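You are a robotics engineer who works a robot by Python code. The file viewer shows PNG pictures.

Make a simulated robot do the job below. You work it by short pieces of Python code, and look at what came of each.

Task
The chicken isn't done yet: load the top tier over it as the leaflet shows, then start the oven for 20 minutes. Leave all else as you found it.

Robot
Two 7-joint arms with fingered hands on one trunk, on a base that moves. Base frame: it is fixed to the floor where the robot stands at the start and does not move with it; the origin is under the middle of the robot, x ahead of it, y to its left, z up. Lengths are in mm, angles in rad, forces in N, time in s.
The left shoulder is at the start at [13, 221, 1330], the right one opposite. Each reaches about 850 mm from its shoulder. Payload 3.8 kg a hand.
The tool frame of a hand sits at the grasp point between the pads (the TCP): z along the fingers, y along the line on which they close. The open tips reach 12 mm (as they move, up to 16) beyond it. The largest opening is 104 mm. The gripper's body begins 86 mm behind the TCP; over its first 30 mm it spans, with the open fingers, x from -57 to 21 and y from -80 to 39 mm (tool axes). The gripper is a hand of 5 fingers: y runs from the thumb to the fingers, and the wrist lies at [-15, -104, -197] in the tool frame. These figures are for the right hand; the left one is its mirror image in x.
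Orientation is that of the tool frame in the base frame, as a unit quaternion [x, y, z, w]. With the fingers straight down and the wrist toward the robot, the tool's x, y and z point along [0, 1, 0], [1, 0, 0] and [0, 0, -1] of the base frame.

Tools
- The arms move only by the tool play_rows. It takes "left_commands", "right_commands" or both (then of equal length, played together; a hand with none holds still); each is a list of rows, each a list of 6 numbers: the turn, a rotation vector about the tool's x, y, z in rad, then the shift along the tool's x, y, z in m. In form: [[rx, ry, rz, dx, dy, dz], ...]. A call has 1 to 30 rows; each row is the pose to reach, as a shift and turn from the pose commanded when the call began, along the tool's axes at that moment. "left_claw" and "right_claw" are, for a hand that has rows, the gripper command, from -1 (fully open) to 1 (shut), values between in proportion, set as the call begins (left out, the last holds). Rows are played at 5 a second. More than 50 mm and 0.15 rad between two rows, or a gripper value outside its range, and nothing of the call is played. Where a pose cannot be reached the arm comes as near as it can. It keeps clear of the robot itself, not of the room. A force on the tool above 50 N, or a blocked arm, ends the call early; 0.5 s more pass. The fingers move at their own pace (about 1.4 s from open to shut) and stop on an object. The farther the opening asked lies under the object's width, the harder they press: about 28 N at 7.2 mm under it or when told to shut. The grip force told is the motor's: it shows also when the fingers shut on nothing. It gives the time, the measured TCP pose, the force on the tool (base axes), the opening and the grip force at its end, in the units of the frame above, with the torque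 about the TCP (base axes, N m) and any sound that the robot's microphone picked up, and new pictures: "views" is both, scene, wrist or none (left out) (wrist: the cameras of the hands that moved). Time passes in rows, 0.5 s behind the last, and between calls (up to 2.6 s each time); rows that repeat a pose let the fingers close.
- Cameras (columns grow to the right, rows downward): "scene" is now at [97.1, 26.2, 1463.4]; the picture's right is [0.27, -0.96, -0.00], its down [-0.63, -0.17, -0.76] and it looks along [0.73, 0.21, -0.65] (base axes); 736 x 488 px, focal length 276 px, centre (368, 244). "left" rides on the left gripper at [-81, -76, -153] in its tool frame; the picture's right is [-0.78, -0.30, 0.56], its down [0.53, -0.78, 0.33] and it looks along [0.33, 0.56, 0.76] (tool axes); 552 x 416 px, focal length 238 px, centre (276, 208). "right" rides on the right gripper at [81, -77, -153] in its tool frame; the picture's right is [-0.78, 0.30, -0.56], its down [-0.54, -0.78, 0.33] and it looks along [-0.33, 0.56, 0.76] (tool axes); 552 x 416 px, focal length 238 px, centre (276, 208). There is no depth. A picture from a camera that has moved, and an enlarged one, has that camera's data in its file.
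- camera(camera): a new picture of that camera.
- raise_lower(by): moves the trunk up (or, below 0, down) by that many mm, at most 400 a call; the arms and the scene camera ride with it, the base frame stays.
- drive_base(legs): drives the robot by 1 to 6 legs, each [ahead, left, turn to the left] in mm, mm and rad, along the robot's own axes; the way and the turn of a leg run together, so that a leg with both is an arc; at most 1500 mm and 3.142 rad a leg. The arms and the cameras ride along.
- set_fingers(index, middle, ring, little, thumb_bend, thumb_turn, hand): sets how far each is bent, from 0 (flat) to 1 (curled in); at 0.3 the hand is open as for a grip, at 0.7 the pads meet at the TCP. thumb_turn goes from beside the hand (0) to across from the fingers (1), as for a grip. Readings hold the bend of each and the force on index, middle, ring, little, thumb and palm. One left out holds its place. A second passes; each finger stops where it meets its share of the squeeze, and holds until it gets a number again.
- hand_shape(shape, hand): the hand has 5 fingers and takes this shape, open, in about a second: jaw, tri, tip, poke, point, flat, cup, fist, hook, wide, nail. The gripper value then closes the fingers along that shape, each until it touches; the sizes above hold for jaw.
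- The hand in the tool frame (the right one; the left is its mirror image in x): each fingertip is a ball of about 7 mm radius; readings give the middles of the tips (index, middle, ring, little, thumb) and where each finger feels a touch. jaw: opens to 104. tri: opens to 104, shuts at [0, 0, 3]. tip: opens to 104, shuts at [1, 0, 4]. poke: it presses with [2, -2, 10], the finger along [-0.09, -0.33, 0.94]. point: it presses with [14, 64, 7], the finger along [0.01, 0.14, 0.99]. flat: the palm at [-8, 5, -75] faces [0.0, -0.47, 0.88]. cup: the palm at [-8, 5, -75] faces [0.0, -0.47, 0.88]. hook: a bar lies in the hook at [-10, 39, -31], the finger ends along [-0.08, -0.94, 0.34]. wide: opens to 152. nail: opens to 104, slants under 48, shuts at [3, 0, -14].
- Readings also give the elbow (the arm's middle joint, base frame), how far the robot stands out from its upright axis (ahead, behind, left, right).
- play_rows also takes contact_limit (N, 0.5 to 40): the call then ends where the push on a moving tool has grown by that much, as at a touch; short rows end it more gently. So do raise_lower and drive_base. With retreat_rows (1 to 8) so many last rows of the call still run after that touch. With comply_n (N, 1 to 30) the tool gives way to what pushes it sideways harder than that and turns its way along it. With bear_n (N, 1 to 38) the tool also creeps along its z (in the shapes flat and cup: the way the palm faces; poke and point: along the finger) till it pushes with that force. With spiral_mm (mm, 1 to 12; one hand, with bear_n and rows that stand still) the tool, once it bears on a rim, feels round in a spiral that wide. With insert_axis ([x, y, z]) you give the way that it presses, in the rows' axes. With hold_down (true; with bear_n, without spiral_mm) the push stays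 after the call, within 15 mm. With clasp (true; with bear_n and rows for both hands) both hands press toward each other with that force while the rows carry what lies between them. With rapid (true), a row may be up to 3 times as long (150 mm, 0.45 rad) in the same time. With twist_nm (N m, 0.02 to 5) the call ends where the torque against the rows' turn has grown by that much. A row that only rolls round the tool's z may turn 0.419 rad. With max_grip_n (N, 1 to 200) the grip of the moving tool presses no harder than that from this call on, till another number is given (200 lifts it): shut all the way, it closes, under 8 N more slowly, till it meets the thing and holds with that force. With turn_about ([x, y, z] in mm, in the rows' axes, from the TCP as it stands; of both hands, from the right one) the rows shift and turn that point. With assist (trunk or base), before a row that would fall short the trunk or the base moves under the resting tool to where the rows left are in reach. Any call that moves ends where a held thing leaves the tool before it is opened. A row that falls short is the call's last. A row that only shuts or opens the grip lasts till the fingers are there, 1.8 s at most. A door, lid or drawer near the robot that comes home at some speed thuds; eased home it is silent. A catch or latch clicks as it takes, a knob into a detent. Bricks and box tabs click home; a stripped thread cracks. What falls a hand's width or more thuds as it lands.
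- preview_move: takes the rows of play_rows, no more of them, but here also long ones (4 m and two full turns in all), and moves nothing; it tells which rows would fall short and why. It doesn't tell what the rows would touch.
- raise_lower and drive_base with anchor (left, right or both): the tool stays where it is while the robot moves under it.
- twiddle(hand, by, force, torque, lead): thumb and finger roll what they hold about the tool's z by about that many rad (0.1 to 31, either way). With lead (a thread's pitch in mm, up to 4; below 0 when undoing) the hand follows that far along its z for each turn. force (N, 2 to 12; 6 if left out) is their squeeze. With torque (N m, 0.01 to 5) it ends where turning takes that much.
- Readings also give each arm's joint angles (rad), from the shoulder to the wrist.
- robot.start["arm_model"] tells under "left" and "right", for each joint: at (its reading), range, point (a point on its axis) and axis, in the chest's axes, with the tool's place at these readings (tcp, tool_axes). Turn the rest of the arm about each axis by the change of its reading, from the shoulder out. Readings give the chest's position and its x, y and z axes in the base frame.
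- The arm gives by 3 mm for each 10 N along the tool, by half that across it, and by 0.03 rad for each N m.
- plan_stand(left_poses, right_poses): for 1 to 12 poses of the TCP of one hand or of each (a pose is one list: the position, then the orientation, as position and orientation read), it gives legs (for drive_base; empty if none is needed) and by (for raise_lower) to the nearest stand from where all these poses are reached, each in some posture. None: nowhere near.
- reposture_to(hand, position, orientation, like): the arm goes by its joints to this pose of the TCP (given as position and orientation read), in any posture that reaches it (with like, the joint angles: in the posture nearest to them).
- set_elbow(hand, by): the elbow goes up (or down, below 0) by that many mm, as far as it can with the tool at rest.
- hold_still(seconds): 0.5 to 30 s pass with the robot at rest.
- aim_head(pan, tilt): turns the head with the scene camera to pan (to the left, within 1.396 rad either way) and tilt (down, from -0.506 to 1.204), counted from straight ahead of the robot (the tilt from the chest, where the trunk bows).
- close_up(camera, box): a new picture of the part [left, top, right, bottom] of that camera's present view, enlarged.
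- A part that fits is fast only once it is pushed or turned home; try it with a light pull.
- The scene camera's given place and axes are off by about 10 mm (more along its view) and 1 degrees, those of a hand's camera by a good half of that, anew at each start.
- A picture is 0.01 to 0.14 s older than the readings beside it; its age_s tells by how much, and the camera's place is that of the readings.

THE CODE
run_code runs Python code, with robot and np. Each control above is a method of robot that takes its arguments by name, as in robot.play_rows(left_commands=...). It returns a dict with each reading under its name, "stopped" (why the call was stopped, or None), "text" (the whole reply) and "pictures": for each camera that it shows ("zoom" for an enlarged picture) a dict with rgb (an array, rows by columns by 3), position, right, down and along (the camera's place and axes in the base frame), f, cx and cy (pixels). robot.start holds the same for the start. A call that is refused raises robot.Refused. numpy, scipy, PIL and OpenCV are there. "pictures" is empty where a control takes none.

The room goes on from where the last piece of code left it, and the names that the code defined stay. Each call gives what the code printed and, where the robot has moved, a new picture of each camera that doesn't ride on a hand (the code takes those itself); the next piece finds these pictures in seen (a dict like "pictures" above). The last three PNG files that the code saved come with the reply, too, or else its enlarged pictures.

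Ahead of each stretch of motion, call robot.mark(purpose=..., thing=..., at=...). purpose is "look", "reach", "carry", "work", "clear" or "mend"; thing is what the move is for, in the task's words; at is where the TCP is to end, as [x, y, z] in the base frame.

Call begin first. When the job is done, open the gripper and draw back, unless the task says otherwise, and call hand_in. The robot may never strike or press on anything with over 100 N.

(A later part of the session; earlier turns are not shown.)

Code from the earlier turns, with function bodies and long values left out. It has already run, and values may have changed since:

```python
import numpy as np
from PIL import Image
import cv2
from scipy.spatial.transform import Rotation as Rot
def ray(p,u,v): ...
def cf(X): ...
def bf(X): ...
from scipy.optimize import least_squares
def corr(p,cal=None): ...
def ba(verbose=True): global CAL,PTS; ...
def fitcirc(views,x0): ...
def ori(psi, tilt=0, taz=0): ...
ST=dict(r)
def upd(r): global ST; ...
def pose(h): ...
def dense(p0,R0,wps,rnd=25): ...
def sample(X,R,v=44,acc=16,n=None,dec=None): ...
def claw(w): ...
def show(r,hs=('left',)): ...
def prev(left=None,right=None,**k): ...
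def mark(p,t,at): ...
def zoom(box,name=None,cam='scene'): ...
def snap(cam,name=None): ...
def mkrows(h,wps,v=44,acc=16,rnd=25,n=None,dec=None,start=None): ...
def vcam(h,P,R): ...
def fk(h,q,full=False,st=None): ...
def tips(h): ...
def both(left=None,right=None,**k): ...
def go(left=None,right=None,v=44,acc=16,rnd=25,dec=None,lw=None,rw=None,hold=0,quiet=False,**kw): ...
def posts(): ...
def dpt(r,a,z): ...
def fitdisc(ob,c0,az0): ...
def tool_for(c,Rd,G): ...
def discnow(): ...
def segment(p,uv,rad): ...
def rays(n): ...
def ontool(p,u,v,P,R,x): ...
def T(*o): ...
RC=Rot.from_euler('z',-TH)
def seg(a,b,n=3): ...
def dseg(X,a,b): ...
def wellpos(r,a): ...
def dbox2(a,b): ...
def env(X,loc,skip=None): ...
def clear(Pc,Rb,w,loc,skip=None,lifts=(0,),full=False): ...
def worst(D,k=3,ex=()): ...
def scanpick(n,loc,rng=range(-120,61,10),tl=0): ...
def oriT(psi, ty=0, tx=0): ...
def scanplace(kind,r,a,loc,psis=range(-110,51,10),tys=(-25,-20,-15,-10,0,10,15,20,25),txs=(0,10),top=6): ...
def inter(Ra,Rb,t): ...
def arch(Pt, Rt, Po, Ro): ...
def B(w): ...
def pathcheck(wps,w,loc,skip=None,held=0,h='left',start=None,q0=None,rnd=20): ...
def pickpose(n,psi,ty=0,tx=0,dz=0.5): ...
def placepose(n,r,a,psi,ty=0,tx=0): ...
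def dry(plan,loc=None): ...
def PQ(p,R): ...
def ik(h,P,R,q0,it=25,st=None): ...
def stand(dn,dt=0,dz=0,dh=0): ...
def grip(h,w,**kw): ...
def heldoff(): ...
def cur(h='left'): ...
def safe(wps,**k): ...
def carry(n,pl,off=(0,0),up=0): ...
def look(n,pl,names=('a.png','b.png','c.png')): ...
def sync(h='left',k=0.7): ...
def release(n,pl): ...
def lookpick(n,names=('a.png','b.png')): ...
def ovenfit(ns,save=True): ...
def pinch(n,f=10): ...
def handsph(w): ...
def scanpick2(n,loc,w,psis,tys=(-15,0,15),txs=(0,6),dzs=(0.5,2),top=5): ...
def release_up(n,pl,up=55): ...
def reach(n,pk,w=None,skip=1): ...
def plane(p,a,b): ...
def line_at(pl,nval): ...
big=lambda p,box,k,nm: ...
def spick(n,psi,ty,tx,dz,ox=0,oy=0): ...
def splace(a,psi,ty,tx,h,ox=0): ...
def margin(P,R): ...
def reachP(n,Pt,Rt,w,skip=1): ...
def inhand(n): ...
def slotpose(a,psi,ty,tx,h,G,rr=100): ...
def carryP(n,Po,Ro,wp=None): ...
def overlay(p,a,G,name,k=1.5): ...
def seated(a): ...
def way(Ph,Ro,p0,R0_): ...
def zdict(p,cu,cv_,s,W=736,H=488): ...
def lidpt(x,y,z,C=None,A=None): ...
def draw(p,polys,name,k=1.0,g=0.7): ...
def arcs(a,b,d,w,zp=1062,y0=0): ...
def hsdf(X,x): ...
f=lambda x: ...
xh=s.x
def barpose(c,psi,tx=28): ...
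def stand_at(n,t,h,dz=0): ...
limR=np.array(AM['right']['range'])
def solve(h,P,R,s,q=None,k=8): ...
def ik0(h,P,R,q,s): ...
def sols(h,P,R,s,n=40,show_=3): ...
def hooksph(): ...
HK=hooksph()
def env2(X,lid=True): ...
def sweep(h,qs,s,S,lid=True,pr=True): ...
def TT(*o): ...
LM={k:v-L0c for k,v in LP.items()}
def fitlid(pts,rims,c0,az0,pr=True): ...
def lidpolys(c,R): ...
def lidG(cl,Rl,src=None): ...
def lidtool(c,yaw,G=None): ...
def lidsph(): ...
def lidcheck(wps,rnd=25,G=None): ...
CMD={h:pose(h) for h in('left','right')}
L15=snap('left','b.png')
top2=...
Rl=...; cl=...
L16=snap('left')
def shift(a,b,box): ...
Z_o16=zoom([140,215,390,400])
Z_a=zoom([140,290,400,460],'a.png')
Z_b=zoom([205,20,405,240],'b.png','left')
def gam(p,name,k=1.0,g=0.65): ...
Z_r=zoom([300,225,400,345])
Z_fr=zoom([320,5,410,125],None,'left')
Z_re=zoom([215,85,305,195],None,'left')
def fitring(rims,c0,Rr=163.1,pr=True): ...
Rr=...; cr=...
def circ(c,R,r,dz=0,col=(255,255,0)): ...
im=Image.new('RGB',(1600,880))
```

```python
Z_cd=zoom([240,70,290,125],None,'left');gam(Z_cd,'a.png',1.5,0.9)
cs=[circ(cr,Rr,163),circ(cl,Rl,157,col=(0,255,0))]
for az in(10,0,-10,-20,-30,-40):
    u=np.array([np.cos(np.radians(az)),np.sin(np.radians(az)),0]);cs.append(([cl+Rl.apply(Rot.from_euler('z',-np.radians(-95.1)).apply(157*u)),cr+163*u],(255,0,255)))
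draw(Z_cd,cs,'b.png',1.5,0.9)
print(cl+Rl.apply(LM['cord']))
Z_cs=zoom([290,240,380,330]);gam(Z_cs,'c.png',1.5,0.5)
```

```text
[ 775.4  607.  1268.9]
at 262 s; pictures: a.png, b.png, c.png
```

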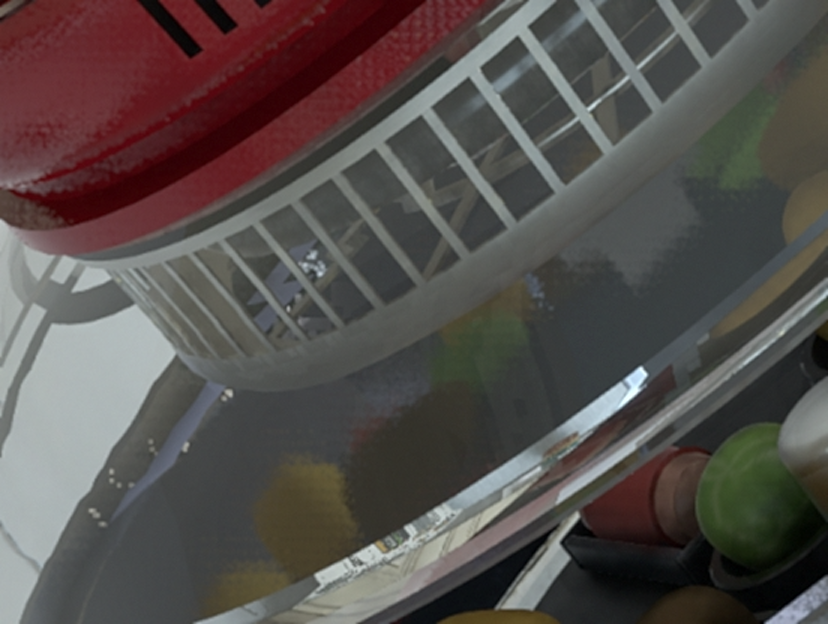

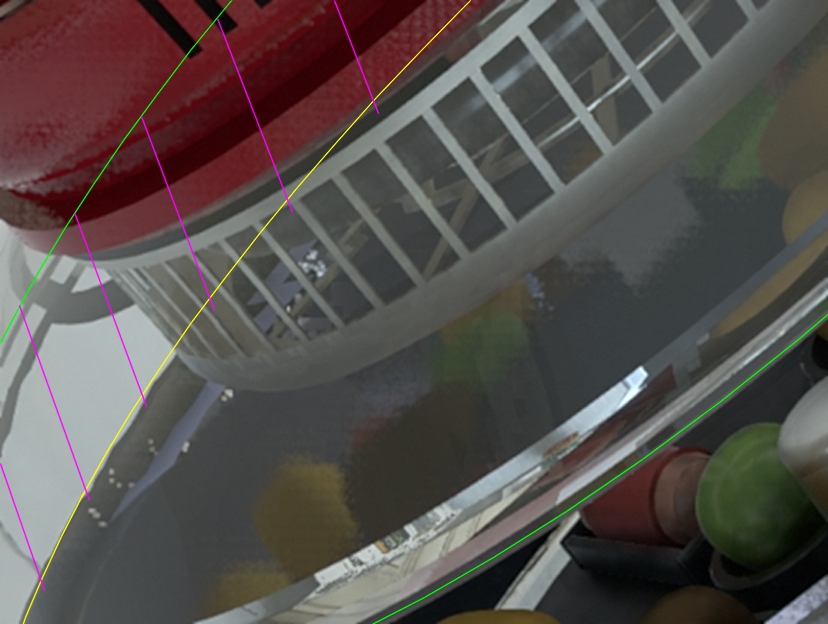

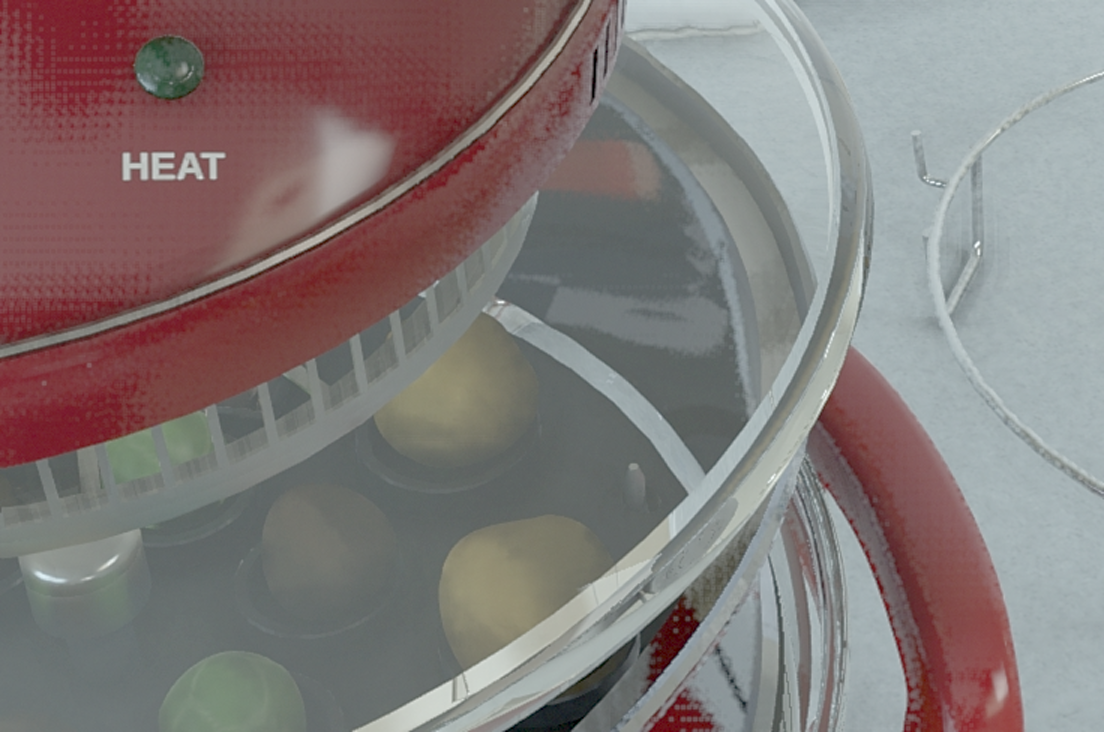

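```python
GL=lidG(cl,Rl,CMD['right']);GLm=lidG(cl,Rl)
wp=[lidtool([cr[0],cr[1],1196],-108)]
D=lidcheck(wp)
if D['cup']>10 and 'every row' in robot.preview_move(**both(right=B(wp),v=12,acc=4))['text']:
    mark('carry','oven lid onto the oven',bf(lidtool([cr[0],cr[1],1177],-108)[0]))
    r=go(right=B(wp),v=12,acc=4);print(r['right_fingertips'])
    Z_l17=zoom([135,150,395,400],'a.png');Z_oL17=zoom([205,0,395,190],'b.png','left');Z_re17=zoom([215,85,305,195],None,'left');gam(Z_re17,'c.png',1.3,0.8);R17=snap('right')
```

```text
ring 8.0 cup 17.2 ck 71.6 top 221.0 wall 292.5 mg 0.35 [1.54, 0.47, -1.13, 1.93, 0.55, -1.65, 1.31]
right err [-0.5 -0.6 -1.2] ang 0.008
t 263.9 stopped: None
right cf [ 705.5  643.  1347.3] psi -7.7 tilt 29.0 F [0.5, 0.7, -21.4] T [0.69, -0.7, 0.04] w 0.0 ff [11.6, 7.8, 8.3, 3.1, 7.5, 1.7] elb [ 455.5  327.7 1332.9] q [1.532, 0.476, -1.127, 1.93, 0.55, -1.649, 1.307]
  > right_touch: [[9.5, -2.6, -58.1], [-9.7, -4.0, -66.1], [-26.0, -8.0, -71.0], [-44.2, -8.6, -68.9], [25.7, 2.0, -64.8]]
[[6.3, -4.9, -55.3], [-9.6, -5.5, -61.6], [-26.6, -10.5, -66.8], [-43.7, -9.9, -65.4], [50.2, 47.8, -42.2]]
at 264 s; pictures: scene, a.png, b.png, c.png
```

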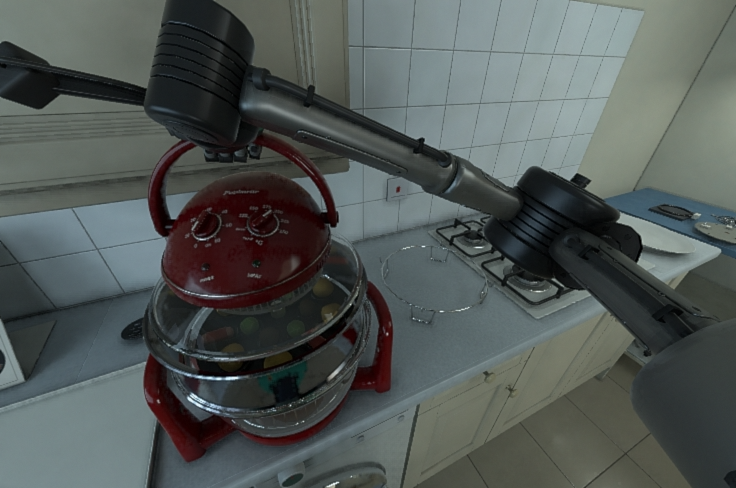

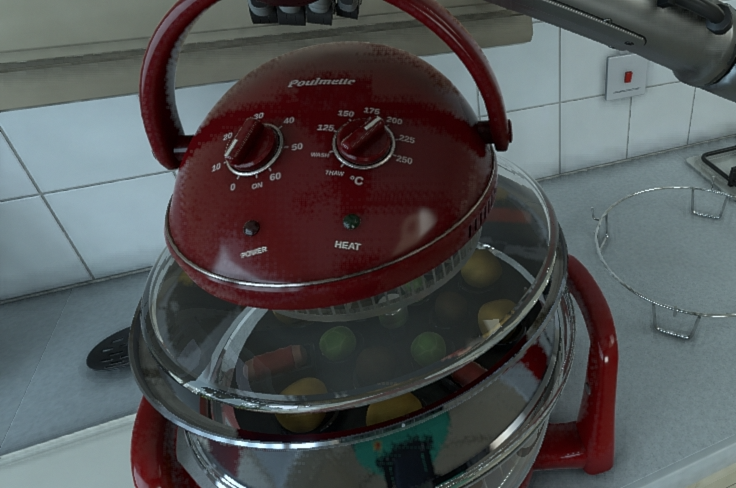

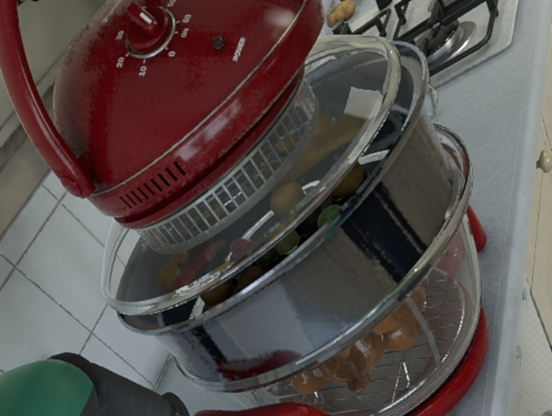

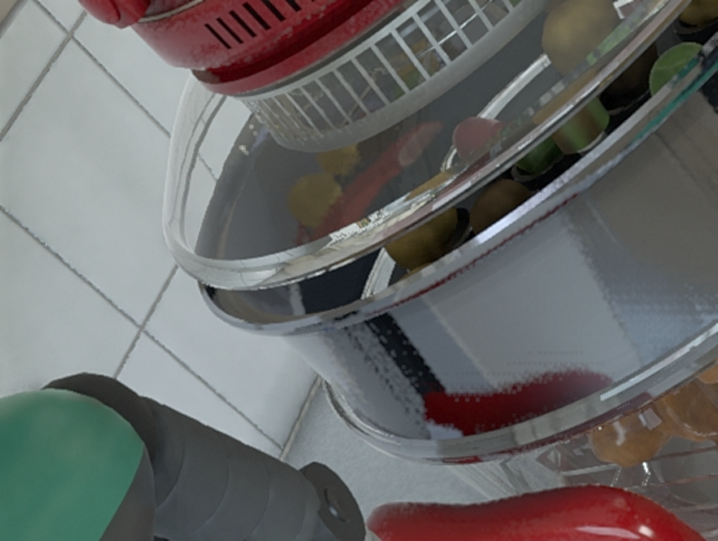

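```python
cl,Rl=fitlid([(Z_l17,dict(led=(251,228),led2=(351,222),timer=(252,150),temp=(364,145))),(Z_oL17,dict(led=(219,43),timer=(148,32)))],
  [(Z_l17,[(141,315),(155,360),(200,397),(290,414),(400,396),(490,345),(548,270),(559,225),(540,180),(500,157),(160,258)]),(Z_oL17,[(102,280),(112,305),(140,314),(200,296),(280,240),(360,165),(398,95),(400,55),(375,36),(110,230)])],np.array([670,623,1196]),-108)
cr,Rr=fitring([(Z_l17,1,[(128,345),(135,385),(175,425),(260,446),(360,438),(450,400),(520,345),(566,262),(137,305)]),(Z_oL17,1,[(117,305),(125,325),(160,336),(230,308),(330,230),(400,150),(428,85),(424,55),(405,41),(128,262)])],[670,620,1182])
draw(Z_l17,[circ(cr,Rr,163),circ(cl,Rl,157,col=(0,255,0))],'a.png',1.3);draw(Z_oL17,[circ(cr,Rr,163),circ(cl,Rl,157,col=(0,255,0))],'b.png',1.6)
```

```text
lid [ 678.2  619.4 1198.1] az -107.2 normal deg [-2.8  1.2] res [-0.4  1.7  0.4  1.5 -0.9  0.7 -2.2 -1.7  4.2  0.5  5.2  0.8 -0.3  0.4  1.5  1.7  2.3 -0.1 -3.   0.2  2.1 -2.2 -1.2  0.2 -0.9  1.2  2.2  0.7  3.5  1.1 -0.9
 -0.1  8.3]
ring [ 669.8  624.4 1181.7] normal deg [-0.2  1.4] [-0.3  0.2  0.  -0.8  0.5 -0.9 -2.1  0.6  0.5  0.2 -1.1  0.4 -0.3 -0.3  1.6  1.  -0.1 -0.2 -0.1]
at 264 s; pictures: a.png, b.png
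```

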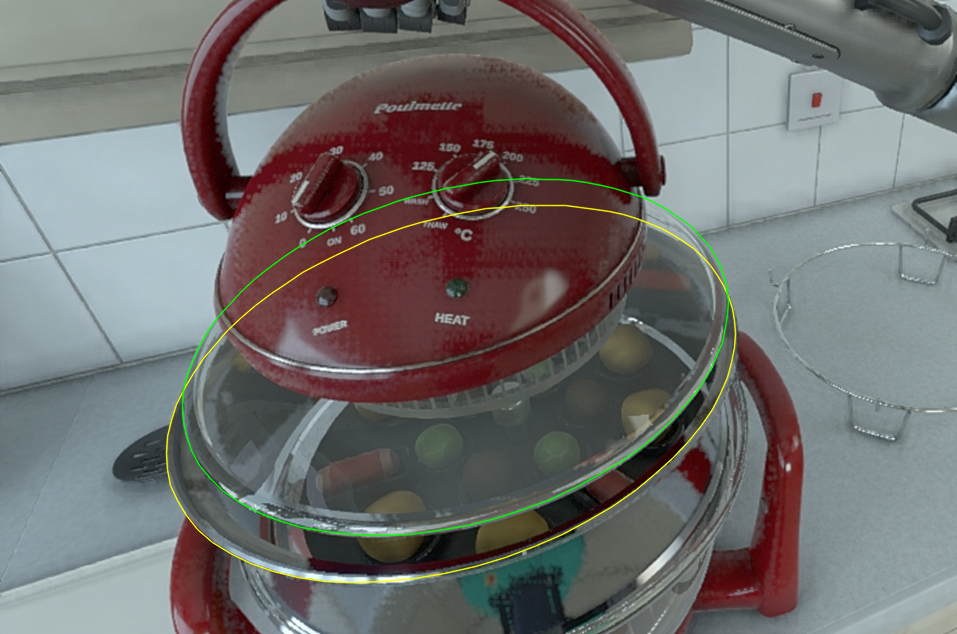

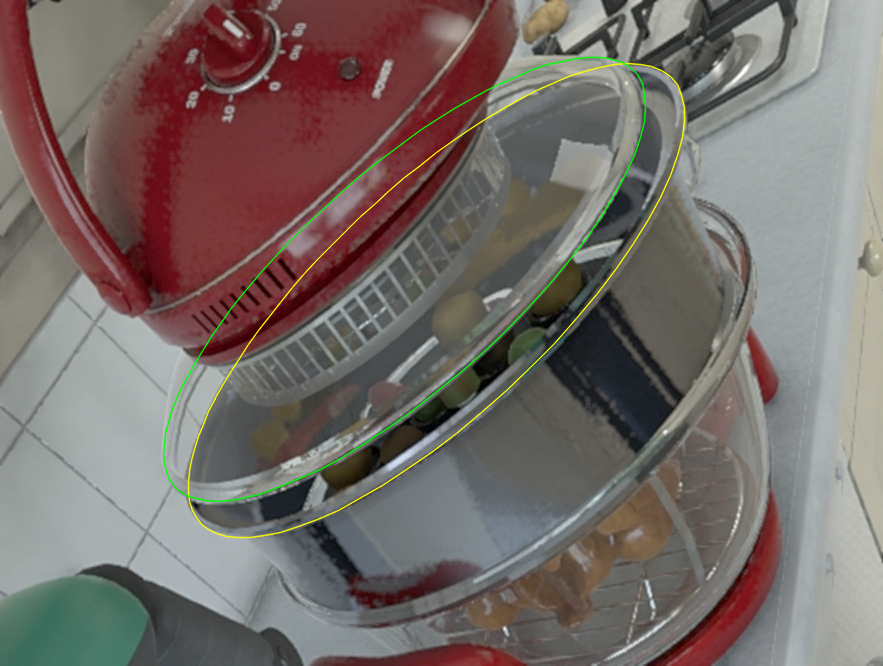

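```python
p0,R0_=cur('right');d=np.r_[cr[:2]-cl[:2],0]+[-0.5,-0.5,0]
mark('carry','oven lid onto the oven',bf(p0+d+[0,0,-22]))
r=go(right=B([(p0+d+[0,0,-3],R0_),(p0+d+[0,0,-32],R0_)]),v=4,acc=3,rnd=3,contact_limit=17);print(r['right_fingertips'])
Z_l18=zoom([135,150,395,400],'a.png');Z_oL18=zoom([205,0,395,190],'b.png','left');R18=snap('right','c.png')
```

```text
right err [-1.7 -1.4 17.4] ang 0.011
t 266.3 stopped: stopped in row 9 (right hand): the force on the tool changed by as much as was asked; the commanded pose now lies on the row's line, as far along as the tool got
right cf [ 695.3  646.7 1333.9] psi -7.7 tilt 28.6 F [2.4, 0.0, -14.0] T [0.53, -0.43, 0.05] w 0.0 ff [10.9, 8.1, 7.0, 2.9, 9.5, 3.9] elb [ 456.9  329.3 1329.3] q [1.513, 0.473, -1.141, 1.965, 0.536, -1.674, 1.333]
  > right_touch: [[9.5, -2.8, -58.7], [-8.6, -3.8, -67.1], [-26.0, -9.5, -71.3], [-44.6, -9.2, -70.1], [26.3, 2.0, -64.0]]
[[6.3, -4.9, -55.3], [-10.1, -6.5, -62.5], [-27.0, -10.9, -68.0], [-42.6, -9.7, -66.7], [50.2, 47.8, -42.2]]
at 266 s; pictures: scene, a.png, b.png, c.png
```

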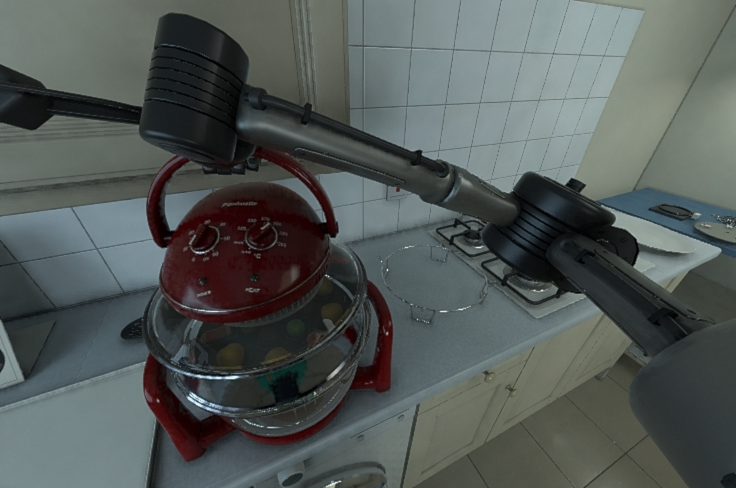

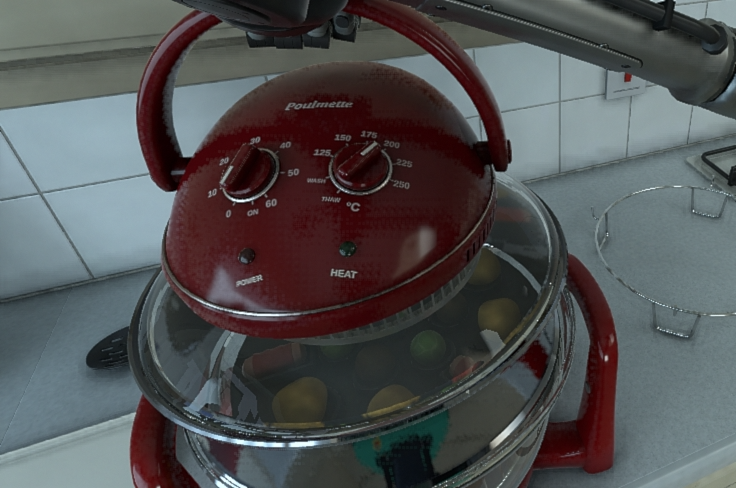

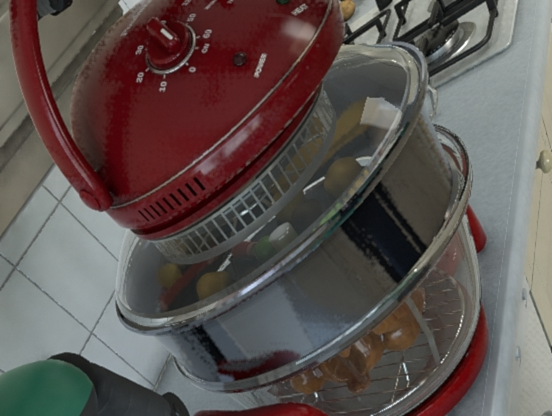

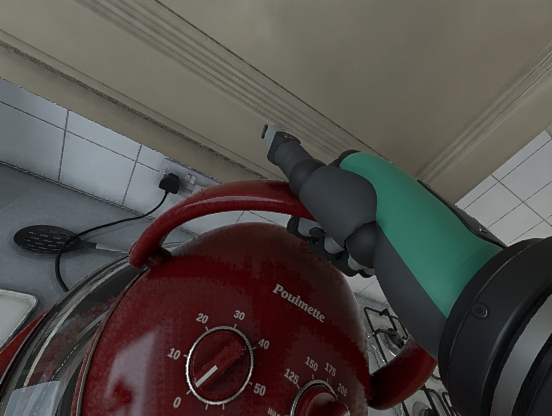

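```python
def lidfit_pts(pts,c0,az0): return fitlid(pts,[],c0,az0)
cl,Rl=fitlid([(Z_l18,dict(led=(247,256),led2=(347,248),timer=(250,176),temp=(360,170))),(Z_oL18,dict(led=(240,60),timer=(171,50),cap=(89,197)))],
  [(Z_l18,[(141,345),(160,395),(220,430),(300,436),(553,240),(535,200),(500,176),(160,275)]),(Z_oL18,[(114,290),(122,310),(150,319),(200,305),(375,45),(410,60),(120,250)])],np.array([668,623,1185]),-108)
Z_bw=zoom([150,310,390,440]);gam(Z_bw,'a.png',1.4,0.8);Z_bL=zoom([255,45,410,195],None,'left');gam(Z_bL,'b.png',1.6,0.8)
draw(Z_oL18,[circ(cr,Rr,163),circ(cl,Rl,157,col=(0,255,0))],'c.png',1.6)
```

```text
lid [ 669.1  623.5 1184. ] az -108.8 normal deg [-2.4 -0. ] res [-0.5 -0.7  0.4  2.2  0.2 -1.5  0.  -1.3  0.8  0.9  1.  -0.9 -1.4 -0.6 -2.2  0.6  1.1 -0.5 -3.3 -1.  -2.3 -2.9  1.1 -1.6 -2.6 -3.2  4.6 -1.1  6.5]
at 266 s; pictures: a.png, b.png, c.png
```

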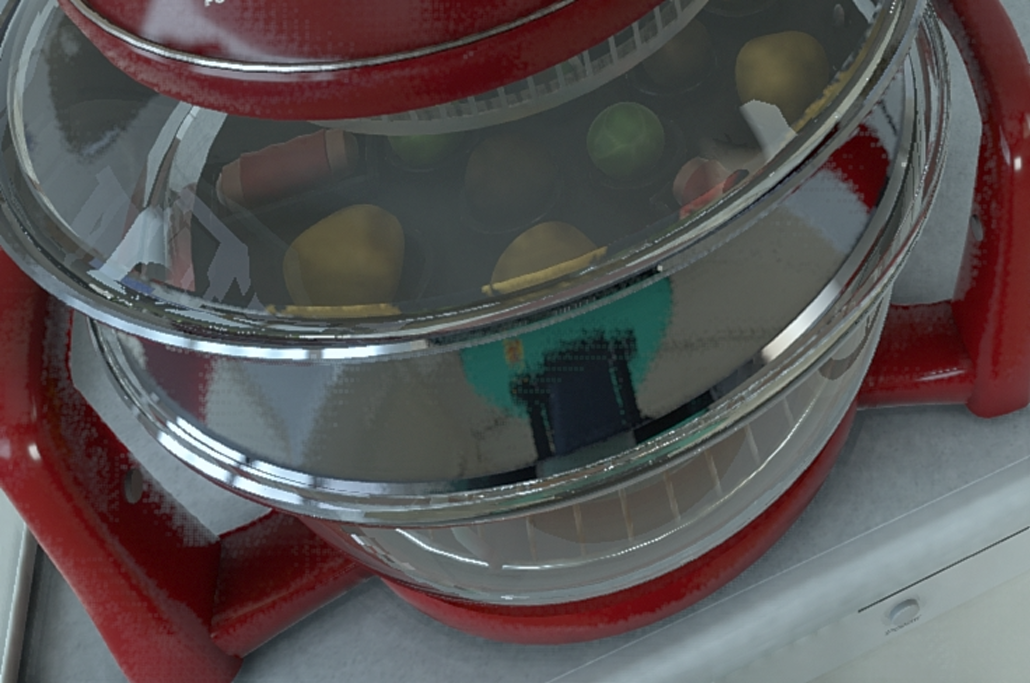

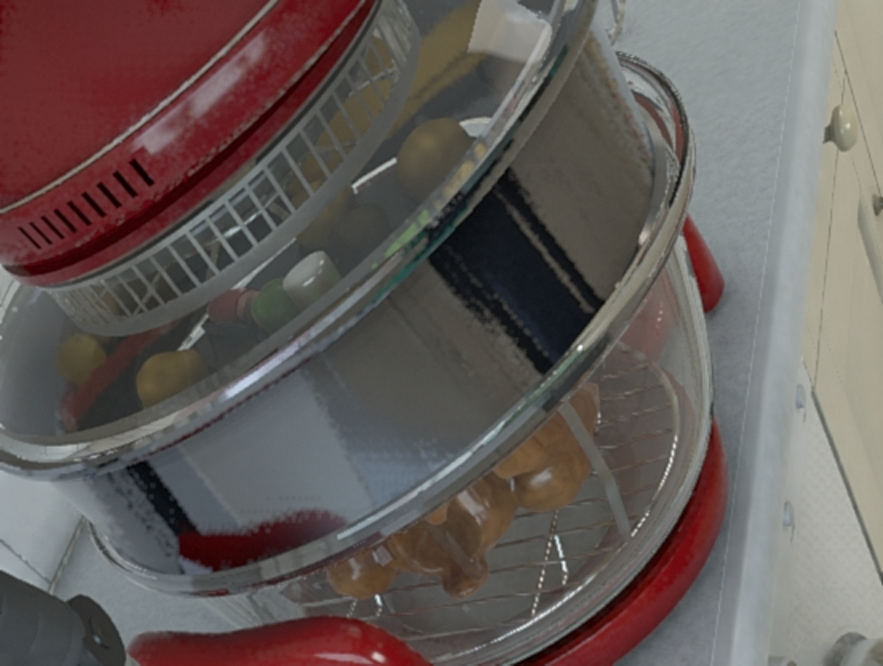

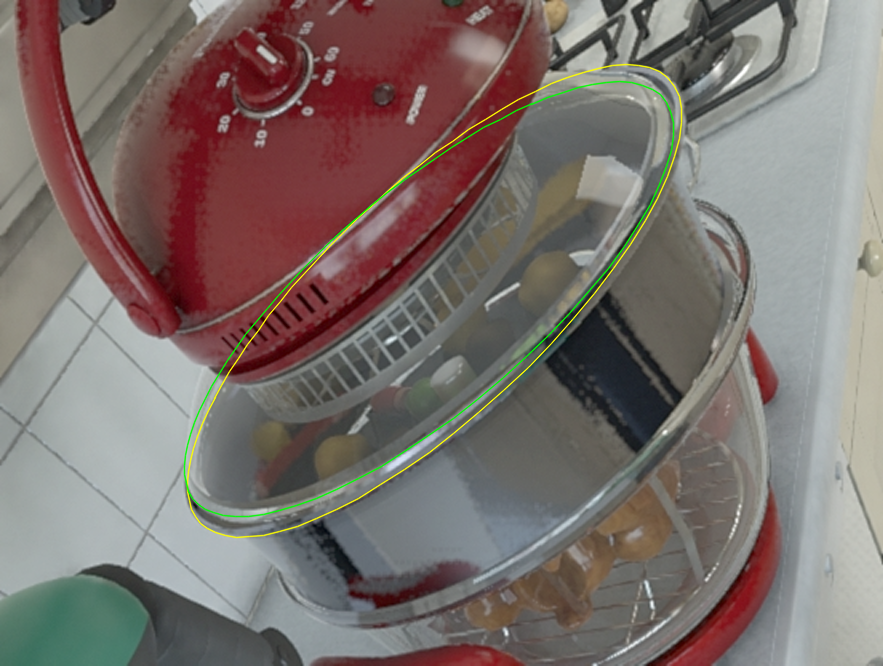

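```python
bw=[(Z_bw,1.4,[(90,325),(130,405),(200,470),(300,515),(420,527),(560,505),(720,440),(850,340),(925,220),(950,110),(935,40)]),(Z_bL,1.6,[(618,52),(665,85),(695,150),(690,205),(640,305),(550,400),(400,525),(250,585),(170,594),(110,560),(90,525)])]
for Rr_ in(160,163,166): fitring(bw,[670,615,1095],Rr_)
```

```text
ring [ 663.6  617.9 1099.3] normal deg [-2.4  2. ] [ 2.5  0.2 -0.7 -0.4 -0.3  0.   2.   4.7  4.5  4.7  1.6  1.9 -1.2 -0.2  0.4 -0.5 -3.7  0.5  3.2  8.3  8.1  7.2]
ring [ 667.2  617.1 1096.2] normal deg [-1.7  0.9] [ 1.  -0.6 -0.9 -0.1  0.   0.1  1.4  3.2  2.4  2.5 -0.2  3.8 -0.4 -0.3  0.3 -0.4 -3.4  0.3  1.4  4.9  3.7  3.6]
ring [ 670.4  615.9 1093.5] normal deg [-1.  0.] [-0.1 -1.  -0.8  0.3  0.4  0.1  0.8  1.7  0.  -0.2 -2.6  4.9 -0.2 -0.6  0.2 -0.1 -3.   0.3 -0.   2.1 -0.2  0.7]
at 266 s; pictures: none, as the robot has not moved
```

```python
p0,R0_=cur('right')
mark('carry','oven lid onto the oven',bf(p0+[7,-7,-9]))
r=go(right=B([(p0+[5,-6,-4],R0_),(p0+[7,-7,-9],R0_),(p0+[7,-7,-14],R0_)]),v=2.5,acc=3,rnd=1,contact_limit=16);print(r['right_fingertips'])
Z_l19=zoom([135,150,395,400],'a.png');Z_oL19=zoom([205,0,395,190],'b.png','left')
```

```text
right err [ 0.5  1.  14.7] ang 0.003
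t 268.6 stopped: stopped in row 9 (right hand): the force on the tool changed by as much as was asked; the commanded pose now lies on the row's line, as far along as the tool got
right cf [ 702.8  640.8 1334.6] psi -7.9 tilt 28.6 F [0.1, 1.5, -14.9] T [0.58, -0.51, -0.01] w 0.0 ff [10.7, 8.5, 8.1, 4.7, 11.1, 5.8] elb [ 454.9  323.5 1327.3] q [1.503, 0.487, -1.131, 1.955, 0.532, -1.656, 1.318]
  > right_touch: [[8.8, -4.3, -59.2], [-8.5, -3.6, -67.3], [-26.4, -9.0, -72.4], [-43.6, -9.2, -69.7], [24.6, 0.9, -65.2]]
[[7.2, -6.1, -56.6], [-10.1, -6.5, -62.5], [-27.0, -10.9, -68.0], [-43.8, -11.2, -66.9], [50.2, 47.8, -42.2]]
at 269 s; pictures: scene, a.png, b.png
```

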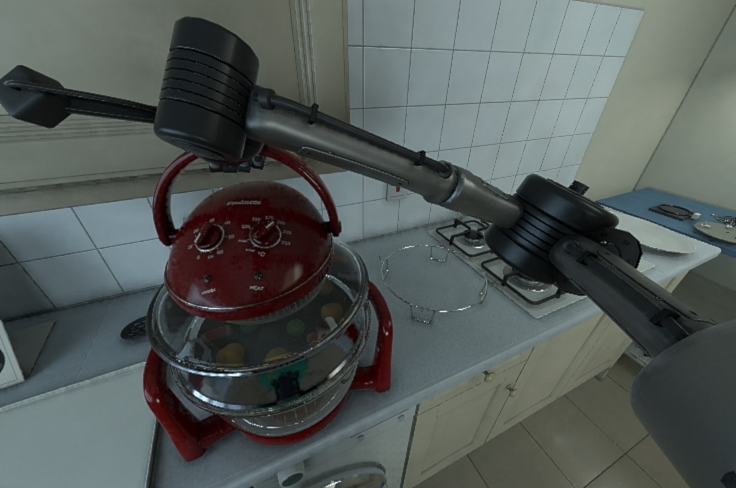

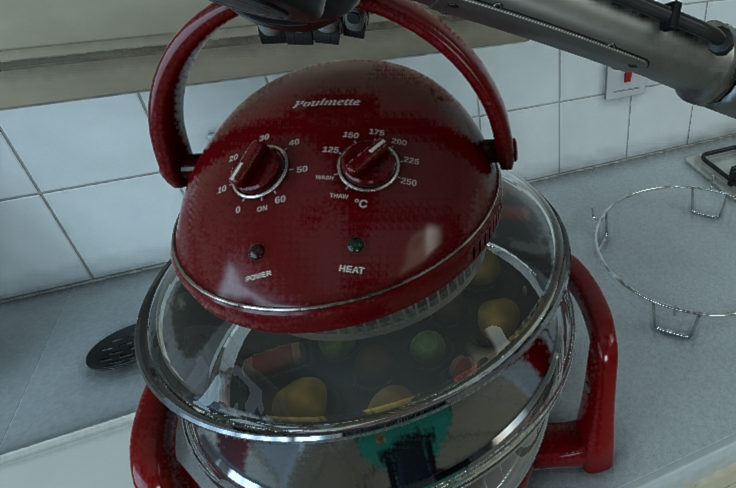

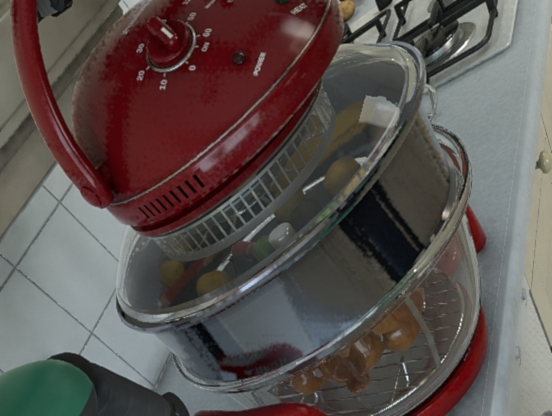

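```python
cl,Rl=fitlid([(Z_l19,dict(led=(256,252),led2=(355,245),timer=(259,171),temp=(368,167))),(Z_oL19,dict(led=(239,59),timer=(170,47),cap=(90,193)))],
  [(Z_l19,[(149,345),(168,392),(225,424),(300,430),(557,240),(538,200),(505,176),(168,272)]),(Z_oL19,[(115,288),(123,306),(150,315),(200,302),(375,45),(410,60),(121,250)])],np.array([670,619,1184]),-108)
cr,Rr=fitring([(Z_l19,1,[(135,340),(143,380),(180,420),(260,440),(360,433),(450,398),(520,345),(570,258),(145,297),(165,265)]),(Z_oL19,1,[(116,302),(124,322),(160,333),(230,306),(330,228),(400,147),(426,85),(422,55),(405,42)])],[670,620,1182])
p0,R0_=cur('right')
r=go(right=B([(p0+[0,-1,-5.5],R0_)]),v=2,acc=3,hold=2);print(r['right_fingertips'])
Z_l20=zoom([135,150,395,400],'a.png');Z_oL20=zoom([205,0,395,190],'b.png','left')
```

```text
lid [ 670.5  619.7 1183.9] az -109.3 normal deg [-2.4 -0.6] res [-0.8 -1.5 -0.1  1.7  0.4 -0.9  0.1 -1.   1.   0.1  2.2 -0.2 -1.9 -0.5 -2.3  1.4  1.5 -0.8 -3.1 -1.3 -1.6 -4.4  0.9 -2.5 -2.7 -2.1  4.9 -1.1  6. ]
ring [ 671.2  621.  1182.9] normal deg [-1.1  1.9] [-0.4  0.   0.9 -0.8 -0.1 -0.6 -1.6  1.5  0.2  0.3  0.1 -0.5  0.6 -0.1 -0.6  1.3  1.1  0.2 -0.5]
right err [-2.4  0.8  4.8] ang 0.007
t 270.0 stopped: None
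right cf [ 700.5  640.5 1333.9] psi -7.7 tilt 28.3 F [-0.3, 2.6, -3.9] T [0.37, -0.09, -0.01] w 0.0 ff [8.5, 7.4, 7.0, 4.1, 16.2, 7.3] elb [ 455.9  324.6 1327.2] q [1.499, 0.487, -1.129, 1.955, 0.536, -1.656, 1.314]
  > left_mean force: [-0.29, 0.23, -0.27]
  > right_mean force: [-0.25, 2.65, -3.67]
  > right_touch: [[9.1, -3.6, -60.0], [-8.7, -4.3, -67.0], [-25.3, -9.1, -71.4], [-44.2, -9.0, -71.4], [25.2, 2.0, -65.3]]
[[6.8, -6.3, -56.9], [-10.1, -6.5, -62.5], [-27.0, -10.9, -68.0], [-42.9, -10.4, -67.7], [50.9, 47.6, -41.3]]
at 270 s; pictures: scene, a.png, b.png
```

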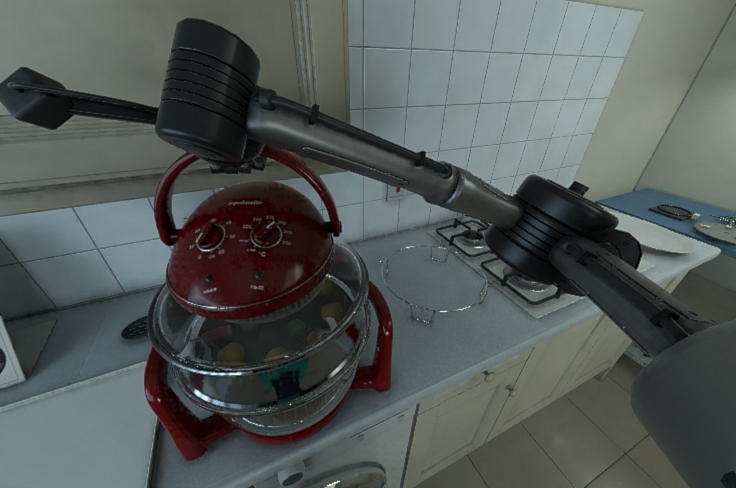

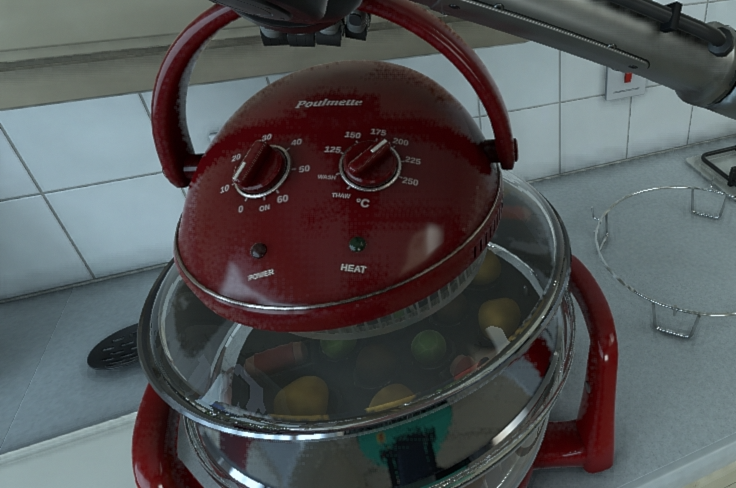

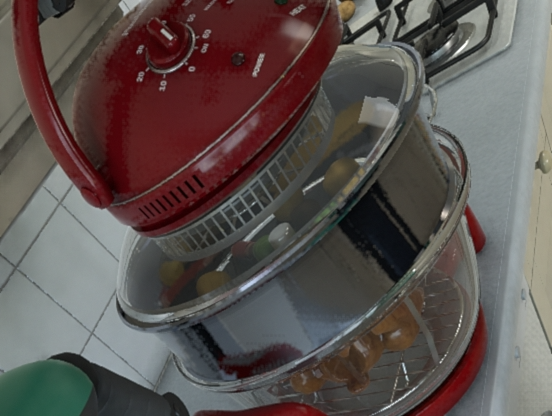

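```python
gam(zoom([225,90,285,165],None,'left'),'a.png',1.4,0.8);gam(zoom([345,10,400,75],None,'left'),'b.png',1.4,0.8);gam(zoom([315,230,385,320]),'c.png',1.3,0.7)
```

```text
at 270 s; pictures: a.png, b.png, c.png
```

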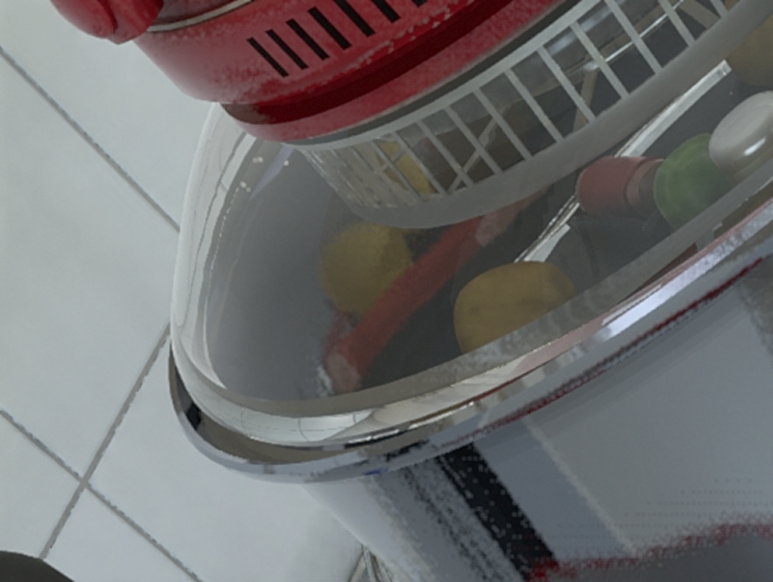

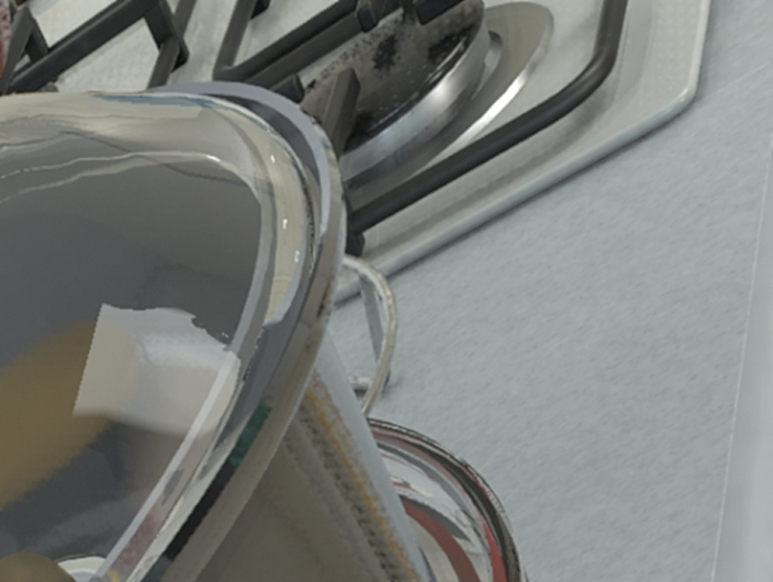

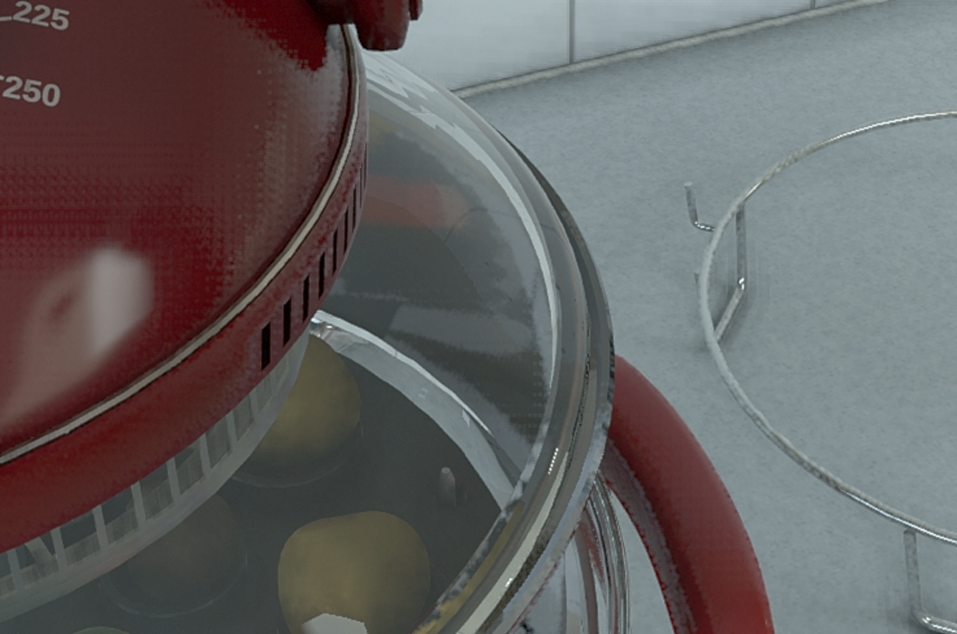

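```python
import inspect
print(cur('right')[0], cur('left')[0])
print(cl, Rl.as_euler('xyz',degrees=True) if hasattr(Rl,'as_euler') else Rl)
print(cr, Rr.as_euler('xyz',degrees=True) if hasattr(Rr,'as_euler') else Rr)
print(LM)
print(ST.keys())
ps=snap('scene','s.png'); pl=snap('left','l.png'); pr=snap('right','r.png')
```

```text
[ 702.8  639.8 1329.1] [ 513.8  968.7 1214.7]
[ 670.5  619.7 1183.9] [   2.     1.4 -109.3]
[ 671.2  621.  1182.9] [-1.9 -1.1  0. ]
{'cap': array([-120.3,   -5.6,   94.7]), 'led': array([ -25.9, -104.9,   95.7]), 'led2': array([  28.5, -104.7,   95.4]), 'cord': array([ -9.9, 106.7,  56.1]), 'timer': array([-32.1, -62.9, 122. ]), 'temp': array([ 31.1, -62.4, 124.1])}
dict_keys(['stopped', 'text', 'time_s', 'left_position', 'left_orientation', 'left_ft_force', 'left_mean force', 'left_wrist_torque', 'left_grip_width', 'left_gripper_force', 'left_shape', 'left_bend', 'left_finger forces', 'left_fingertips', 'left_joint angles', 'left_elbow', 'right_position', 'right_orientation', 'right_ft_force', 'right_mean force', 'right_wrist_torque', 'right_grip_width', 'right_gripper_force', 'right_shape', 'right_bend', 'right_finger forces', 'right_fingertips', 'right_touch', 'right_joint angles', 'right_elbow', "right joints allow a turn about the tool's z of", 'trunk travel left (down, up)', 'robot x, y, heading', 'stands out', 'chest position', 'chest axes', 'head pan, tilt', 'pictures'])
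at 270 s; pictures: s.png, l.png, r.png
```

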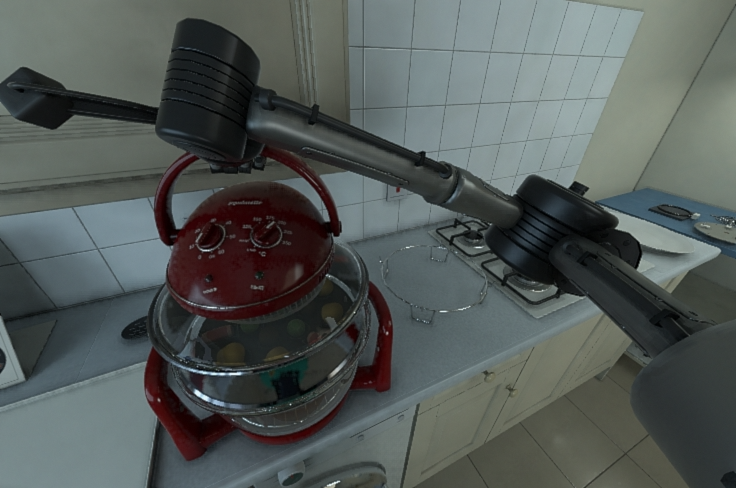

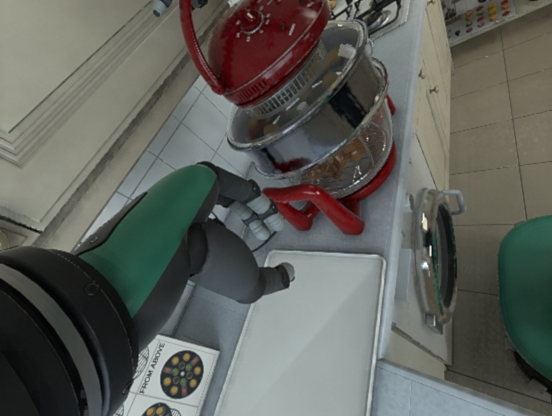

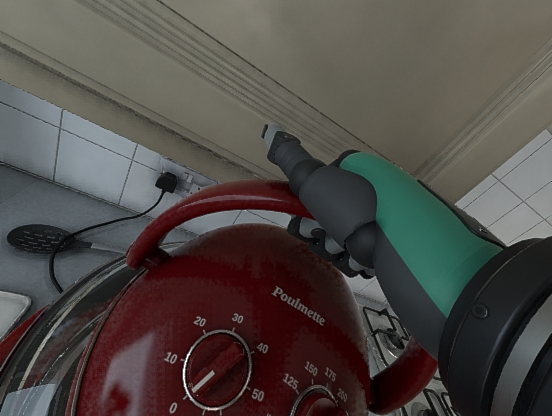

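```python
P,R=pose('right');Pc=cf(P);Rc=RC*R
bar=cl+Rl.apply([0,0,211])
print('bar cf',bar,'in tool',Rc.inv().apply(bar-Pc))
print('tool axes cf',Rc.as_matrix().T)
W=Pc+Rc.apply(HK[:,:3]);print(np.c_[W,HK[:,3]][[0,1,2,3,4,15,16,17,18,19,20,21,22,29,30,31,32,33,34,35,36]])
z1=zoom((140,230,290,380),'z1.png');z2=zoom((270,220,400,370),'z2.png');z3=zoom((210,10,400,170),'z3.png','left')
```

```text
bar cf [ 661.8  617.3 1394.7] in tool [-17.6  -3.6 -73.6]
tool axes cf [[ 0.1  1.   0.1]
 [ 0.9 -0.1  0.5]
 [ 0.5  0.1 -0.9]]
[[ 695.6  638.5 1412.9   10. ]
 [ 715.3  637.6 1409.7    9.5]
 [ 735.   636.7 1406.4    9. ]
 [ 744.5  639.  1384.3    9. ]
 [ 732.9  642.5 1363.8    8. ]
 [ 692.1  586.1 1406.    10. ]
 [ 711.8  585.2 1402.7    9.5]
 [ 731.6  584.3 1399.5    9. ]
 [ 741.   586.6 1377.4    9. ]
 [ 729.4  590.1 1356.9    8. ]
 [ 680.1  636.5 1420.4   17. ]
 [ 650.7  638.7 1418.7   17. ]
 [ 619.6  641.4 1413.8   17. ]
 [ 635.4  655.2 1408.8   16. ]
 [ 653.3  664.5 1405.9   13.7]
 [ 671.1  673.8 1403.    11.3]
 [ 689.   683.1 1400.1    9. ]
 [ 594.7  620.6 1423.6   40. ]
 [ 551.9  621.2 1440.7   44. ]
 [ 515.8  621.3 1458.    58. ]
 [ 558.2  721.6 1450.4   32. ]]
at 270 s; pictures: z1.png, z2.png, z3.png
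```

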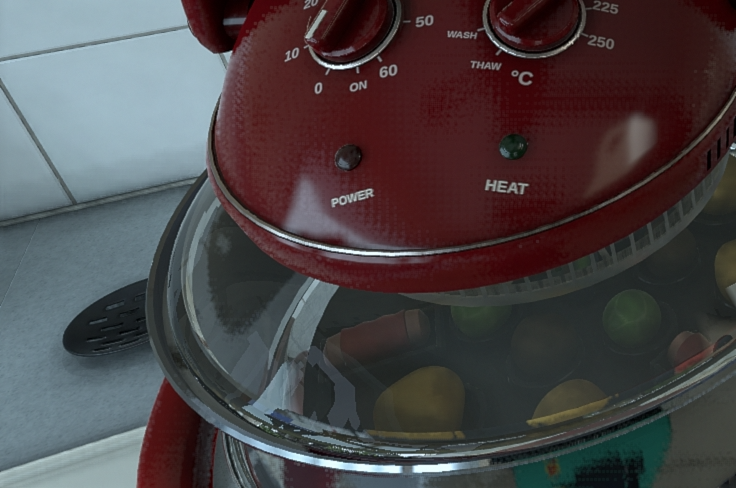

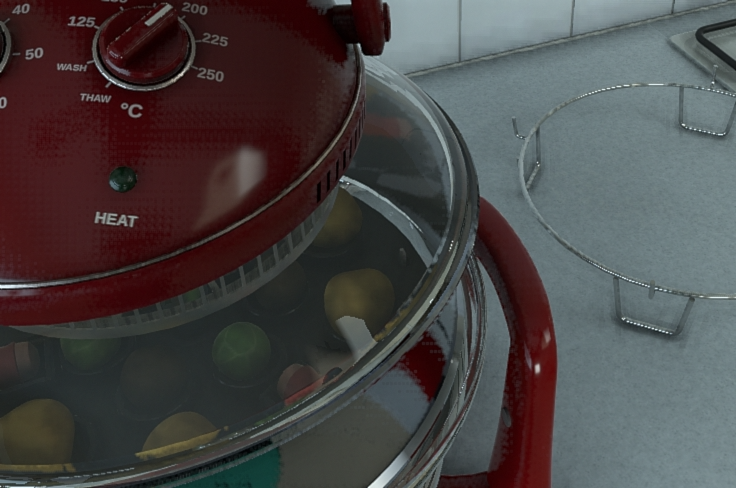

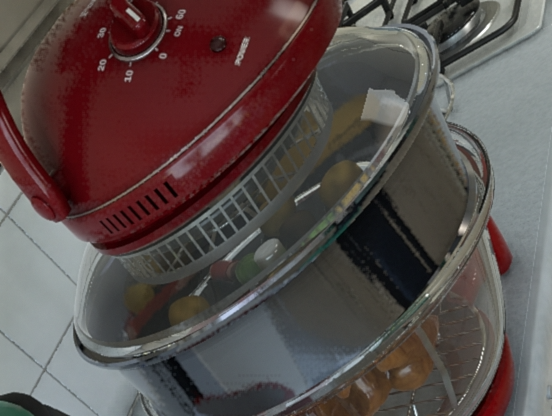

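```python
print(limR, xh)
zr=zoom((150,300,300,416),'z1.png','right');zs=zoom((180,205,300,285),'z2.png');zl=zoom((215,0,315,75),'z3.png','left')
for p in (zr,zs,zl): print(p['rgb'].shape,p['f'],cf(p['position']))
```

```text
[[-1.2  3. ]
 [-0.4  2.6]
 [-2.6  2.6]
 [ 0.   2.5]
 [-2.9  2.9]
 [-2.   2. ]
 [-3.   3. ]] [ 803.2  165.5    0.2  114.5  118.    26.4   11.3    0.8 1060.8]
(416, 552, 3) 852.7 [ 567.8  717.2 1443.7]
(488, 736, 3) 1685.7 [ 270.2  617.9 1484.2]
(416, 552, 3) 1312.5 [ 381.  1016.2 1341.9]
at 270 s; pictures: z1.png, z2.png, z3.png
```

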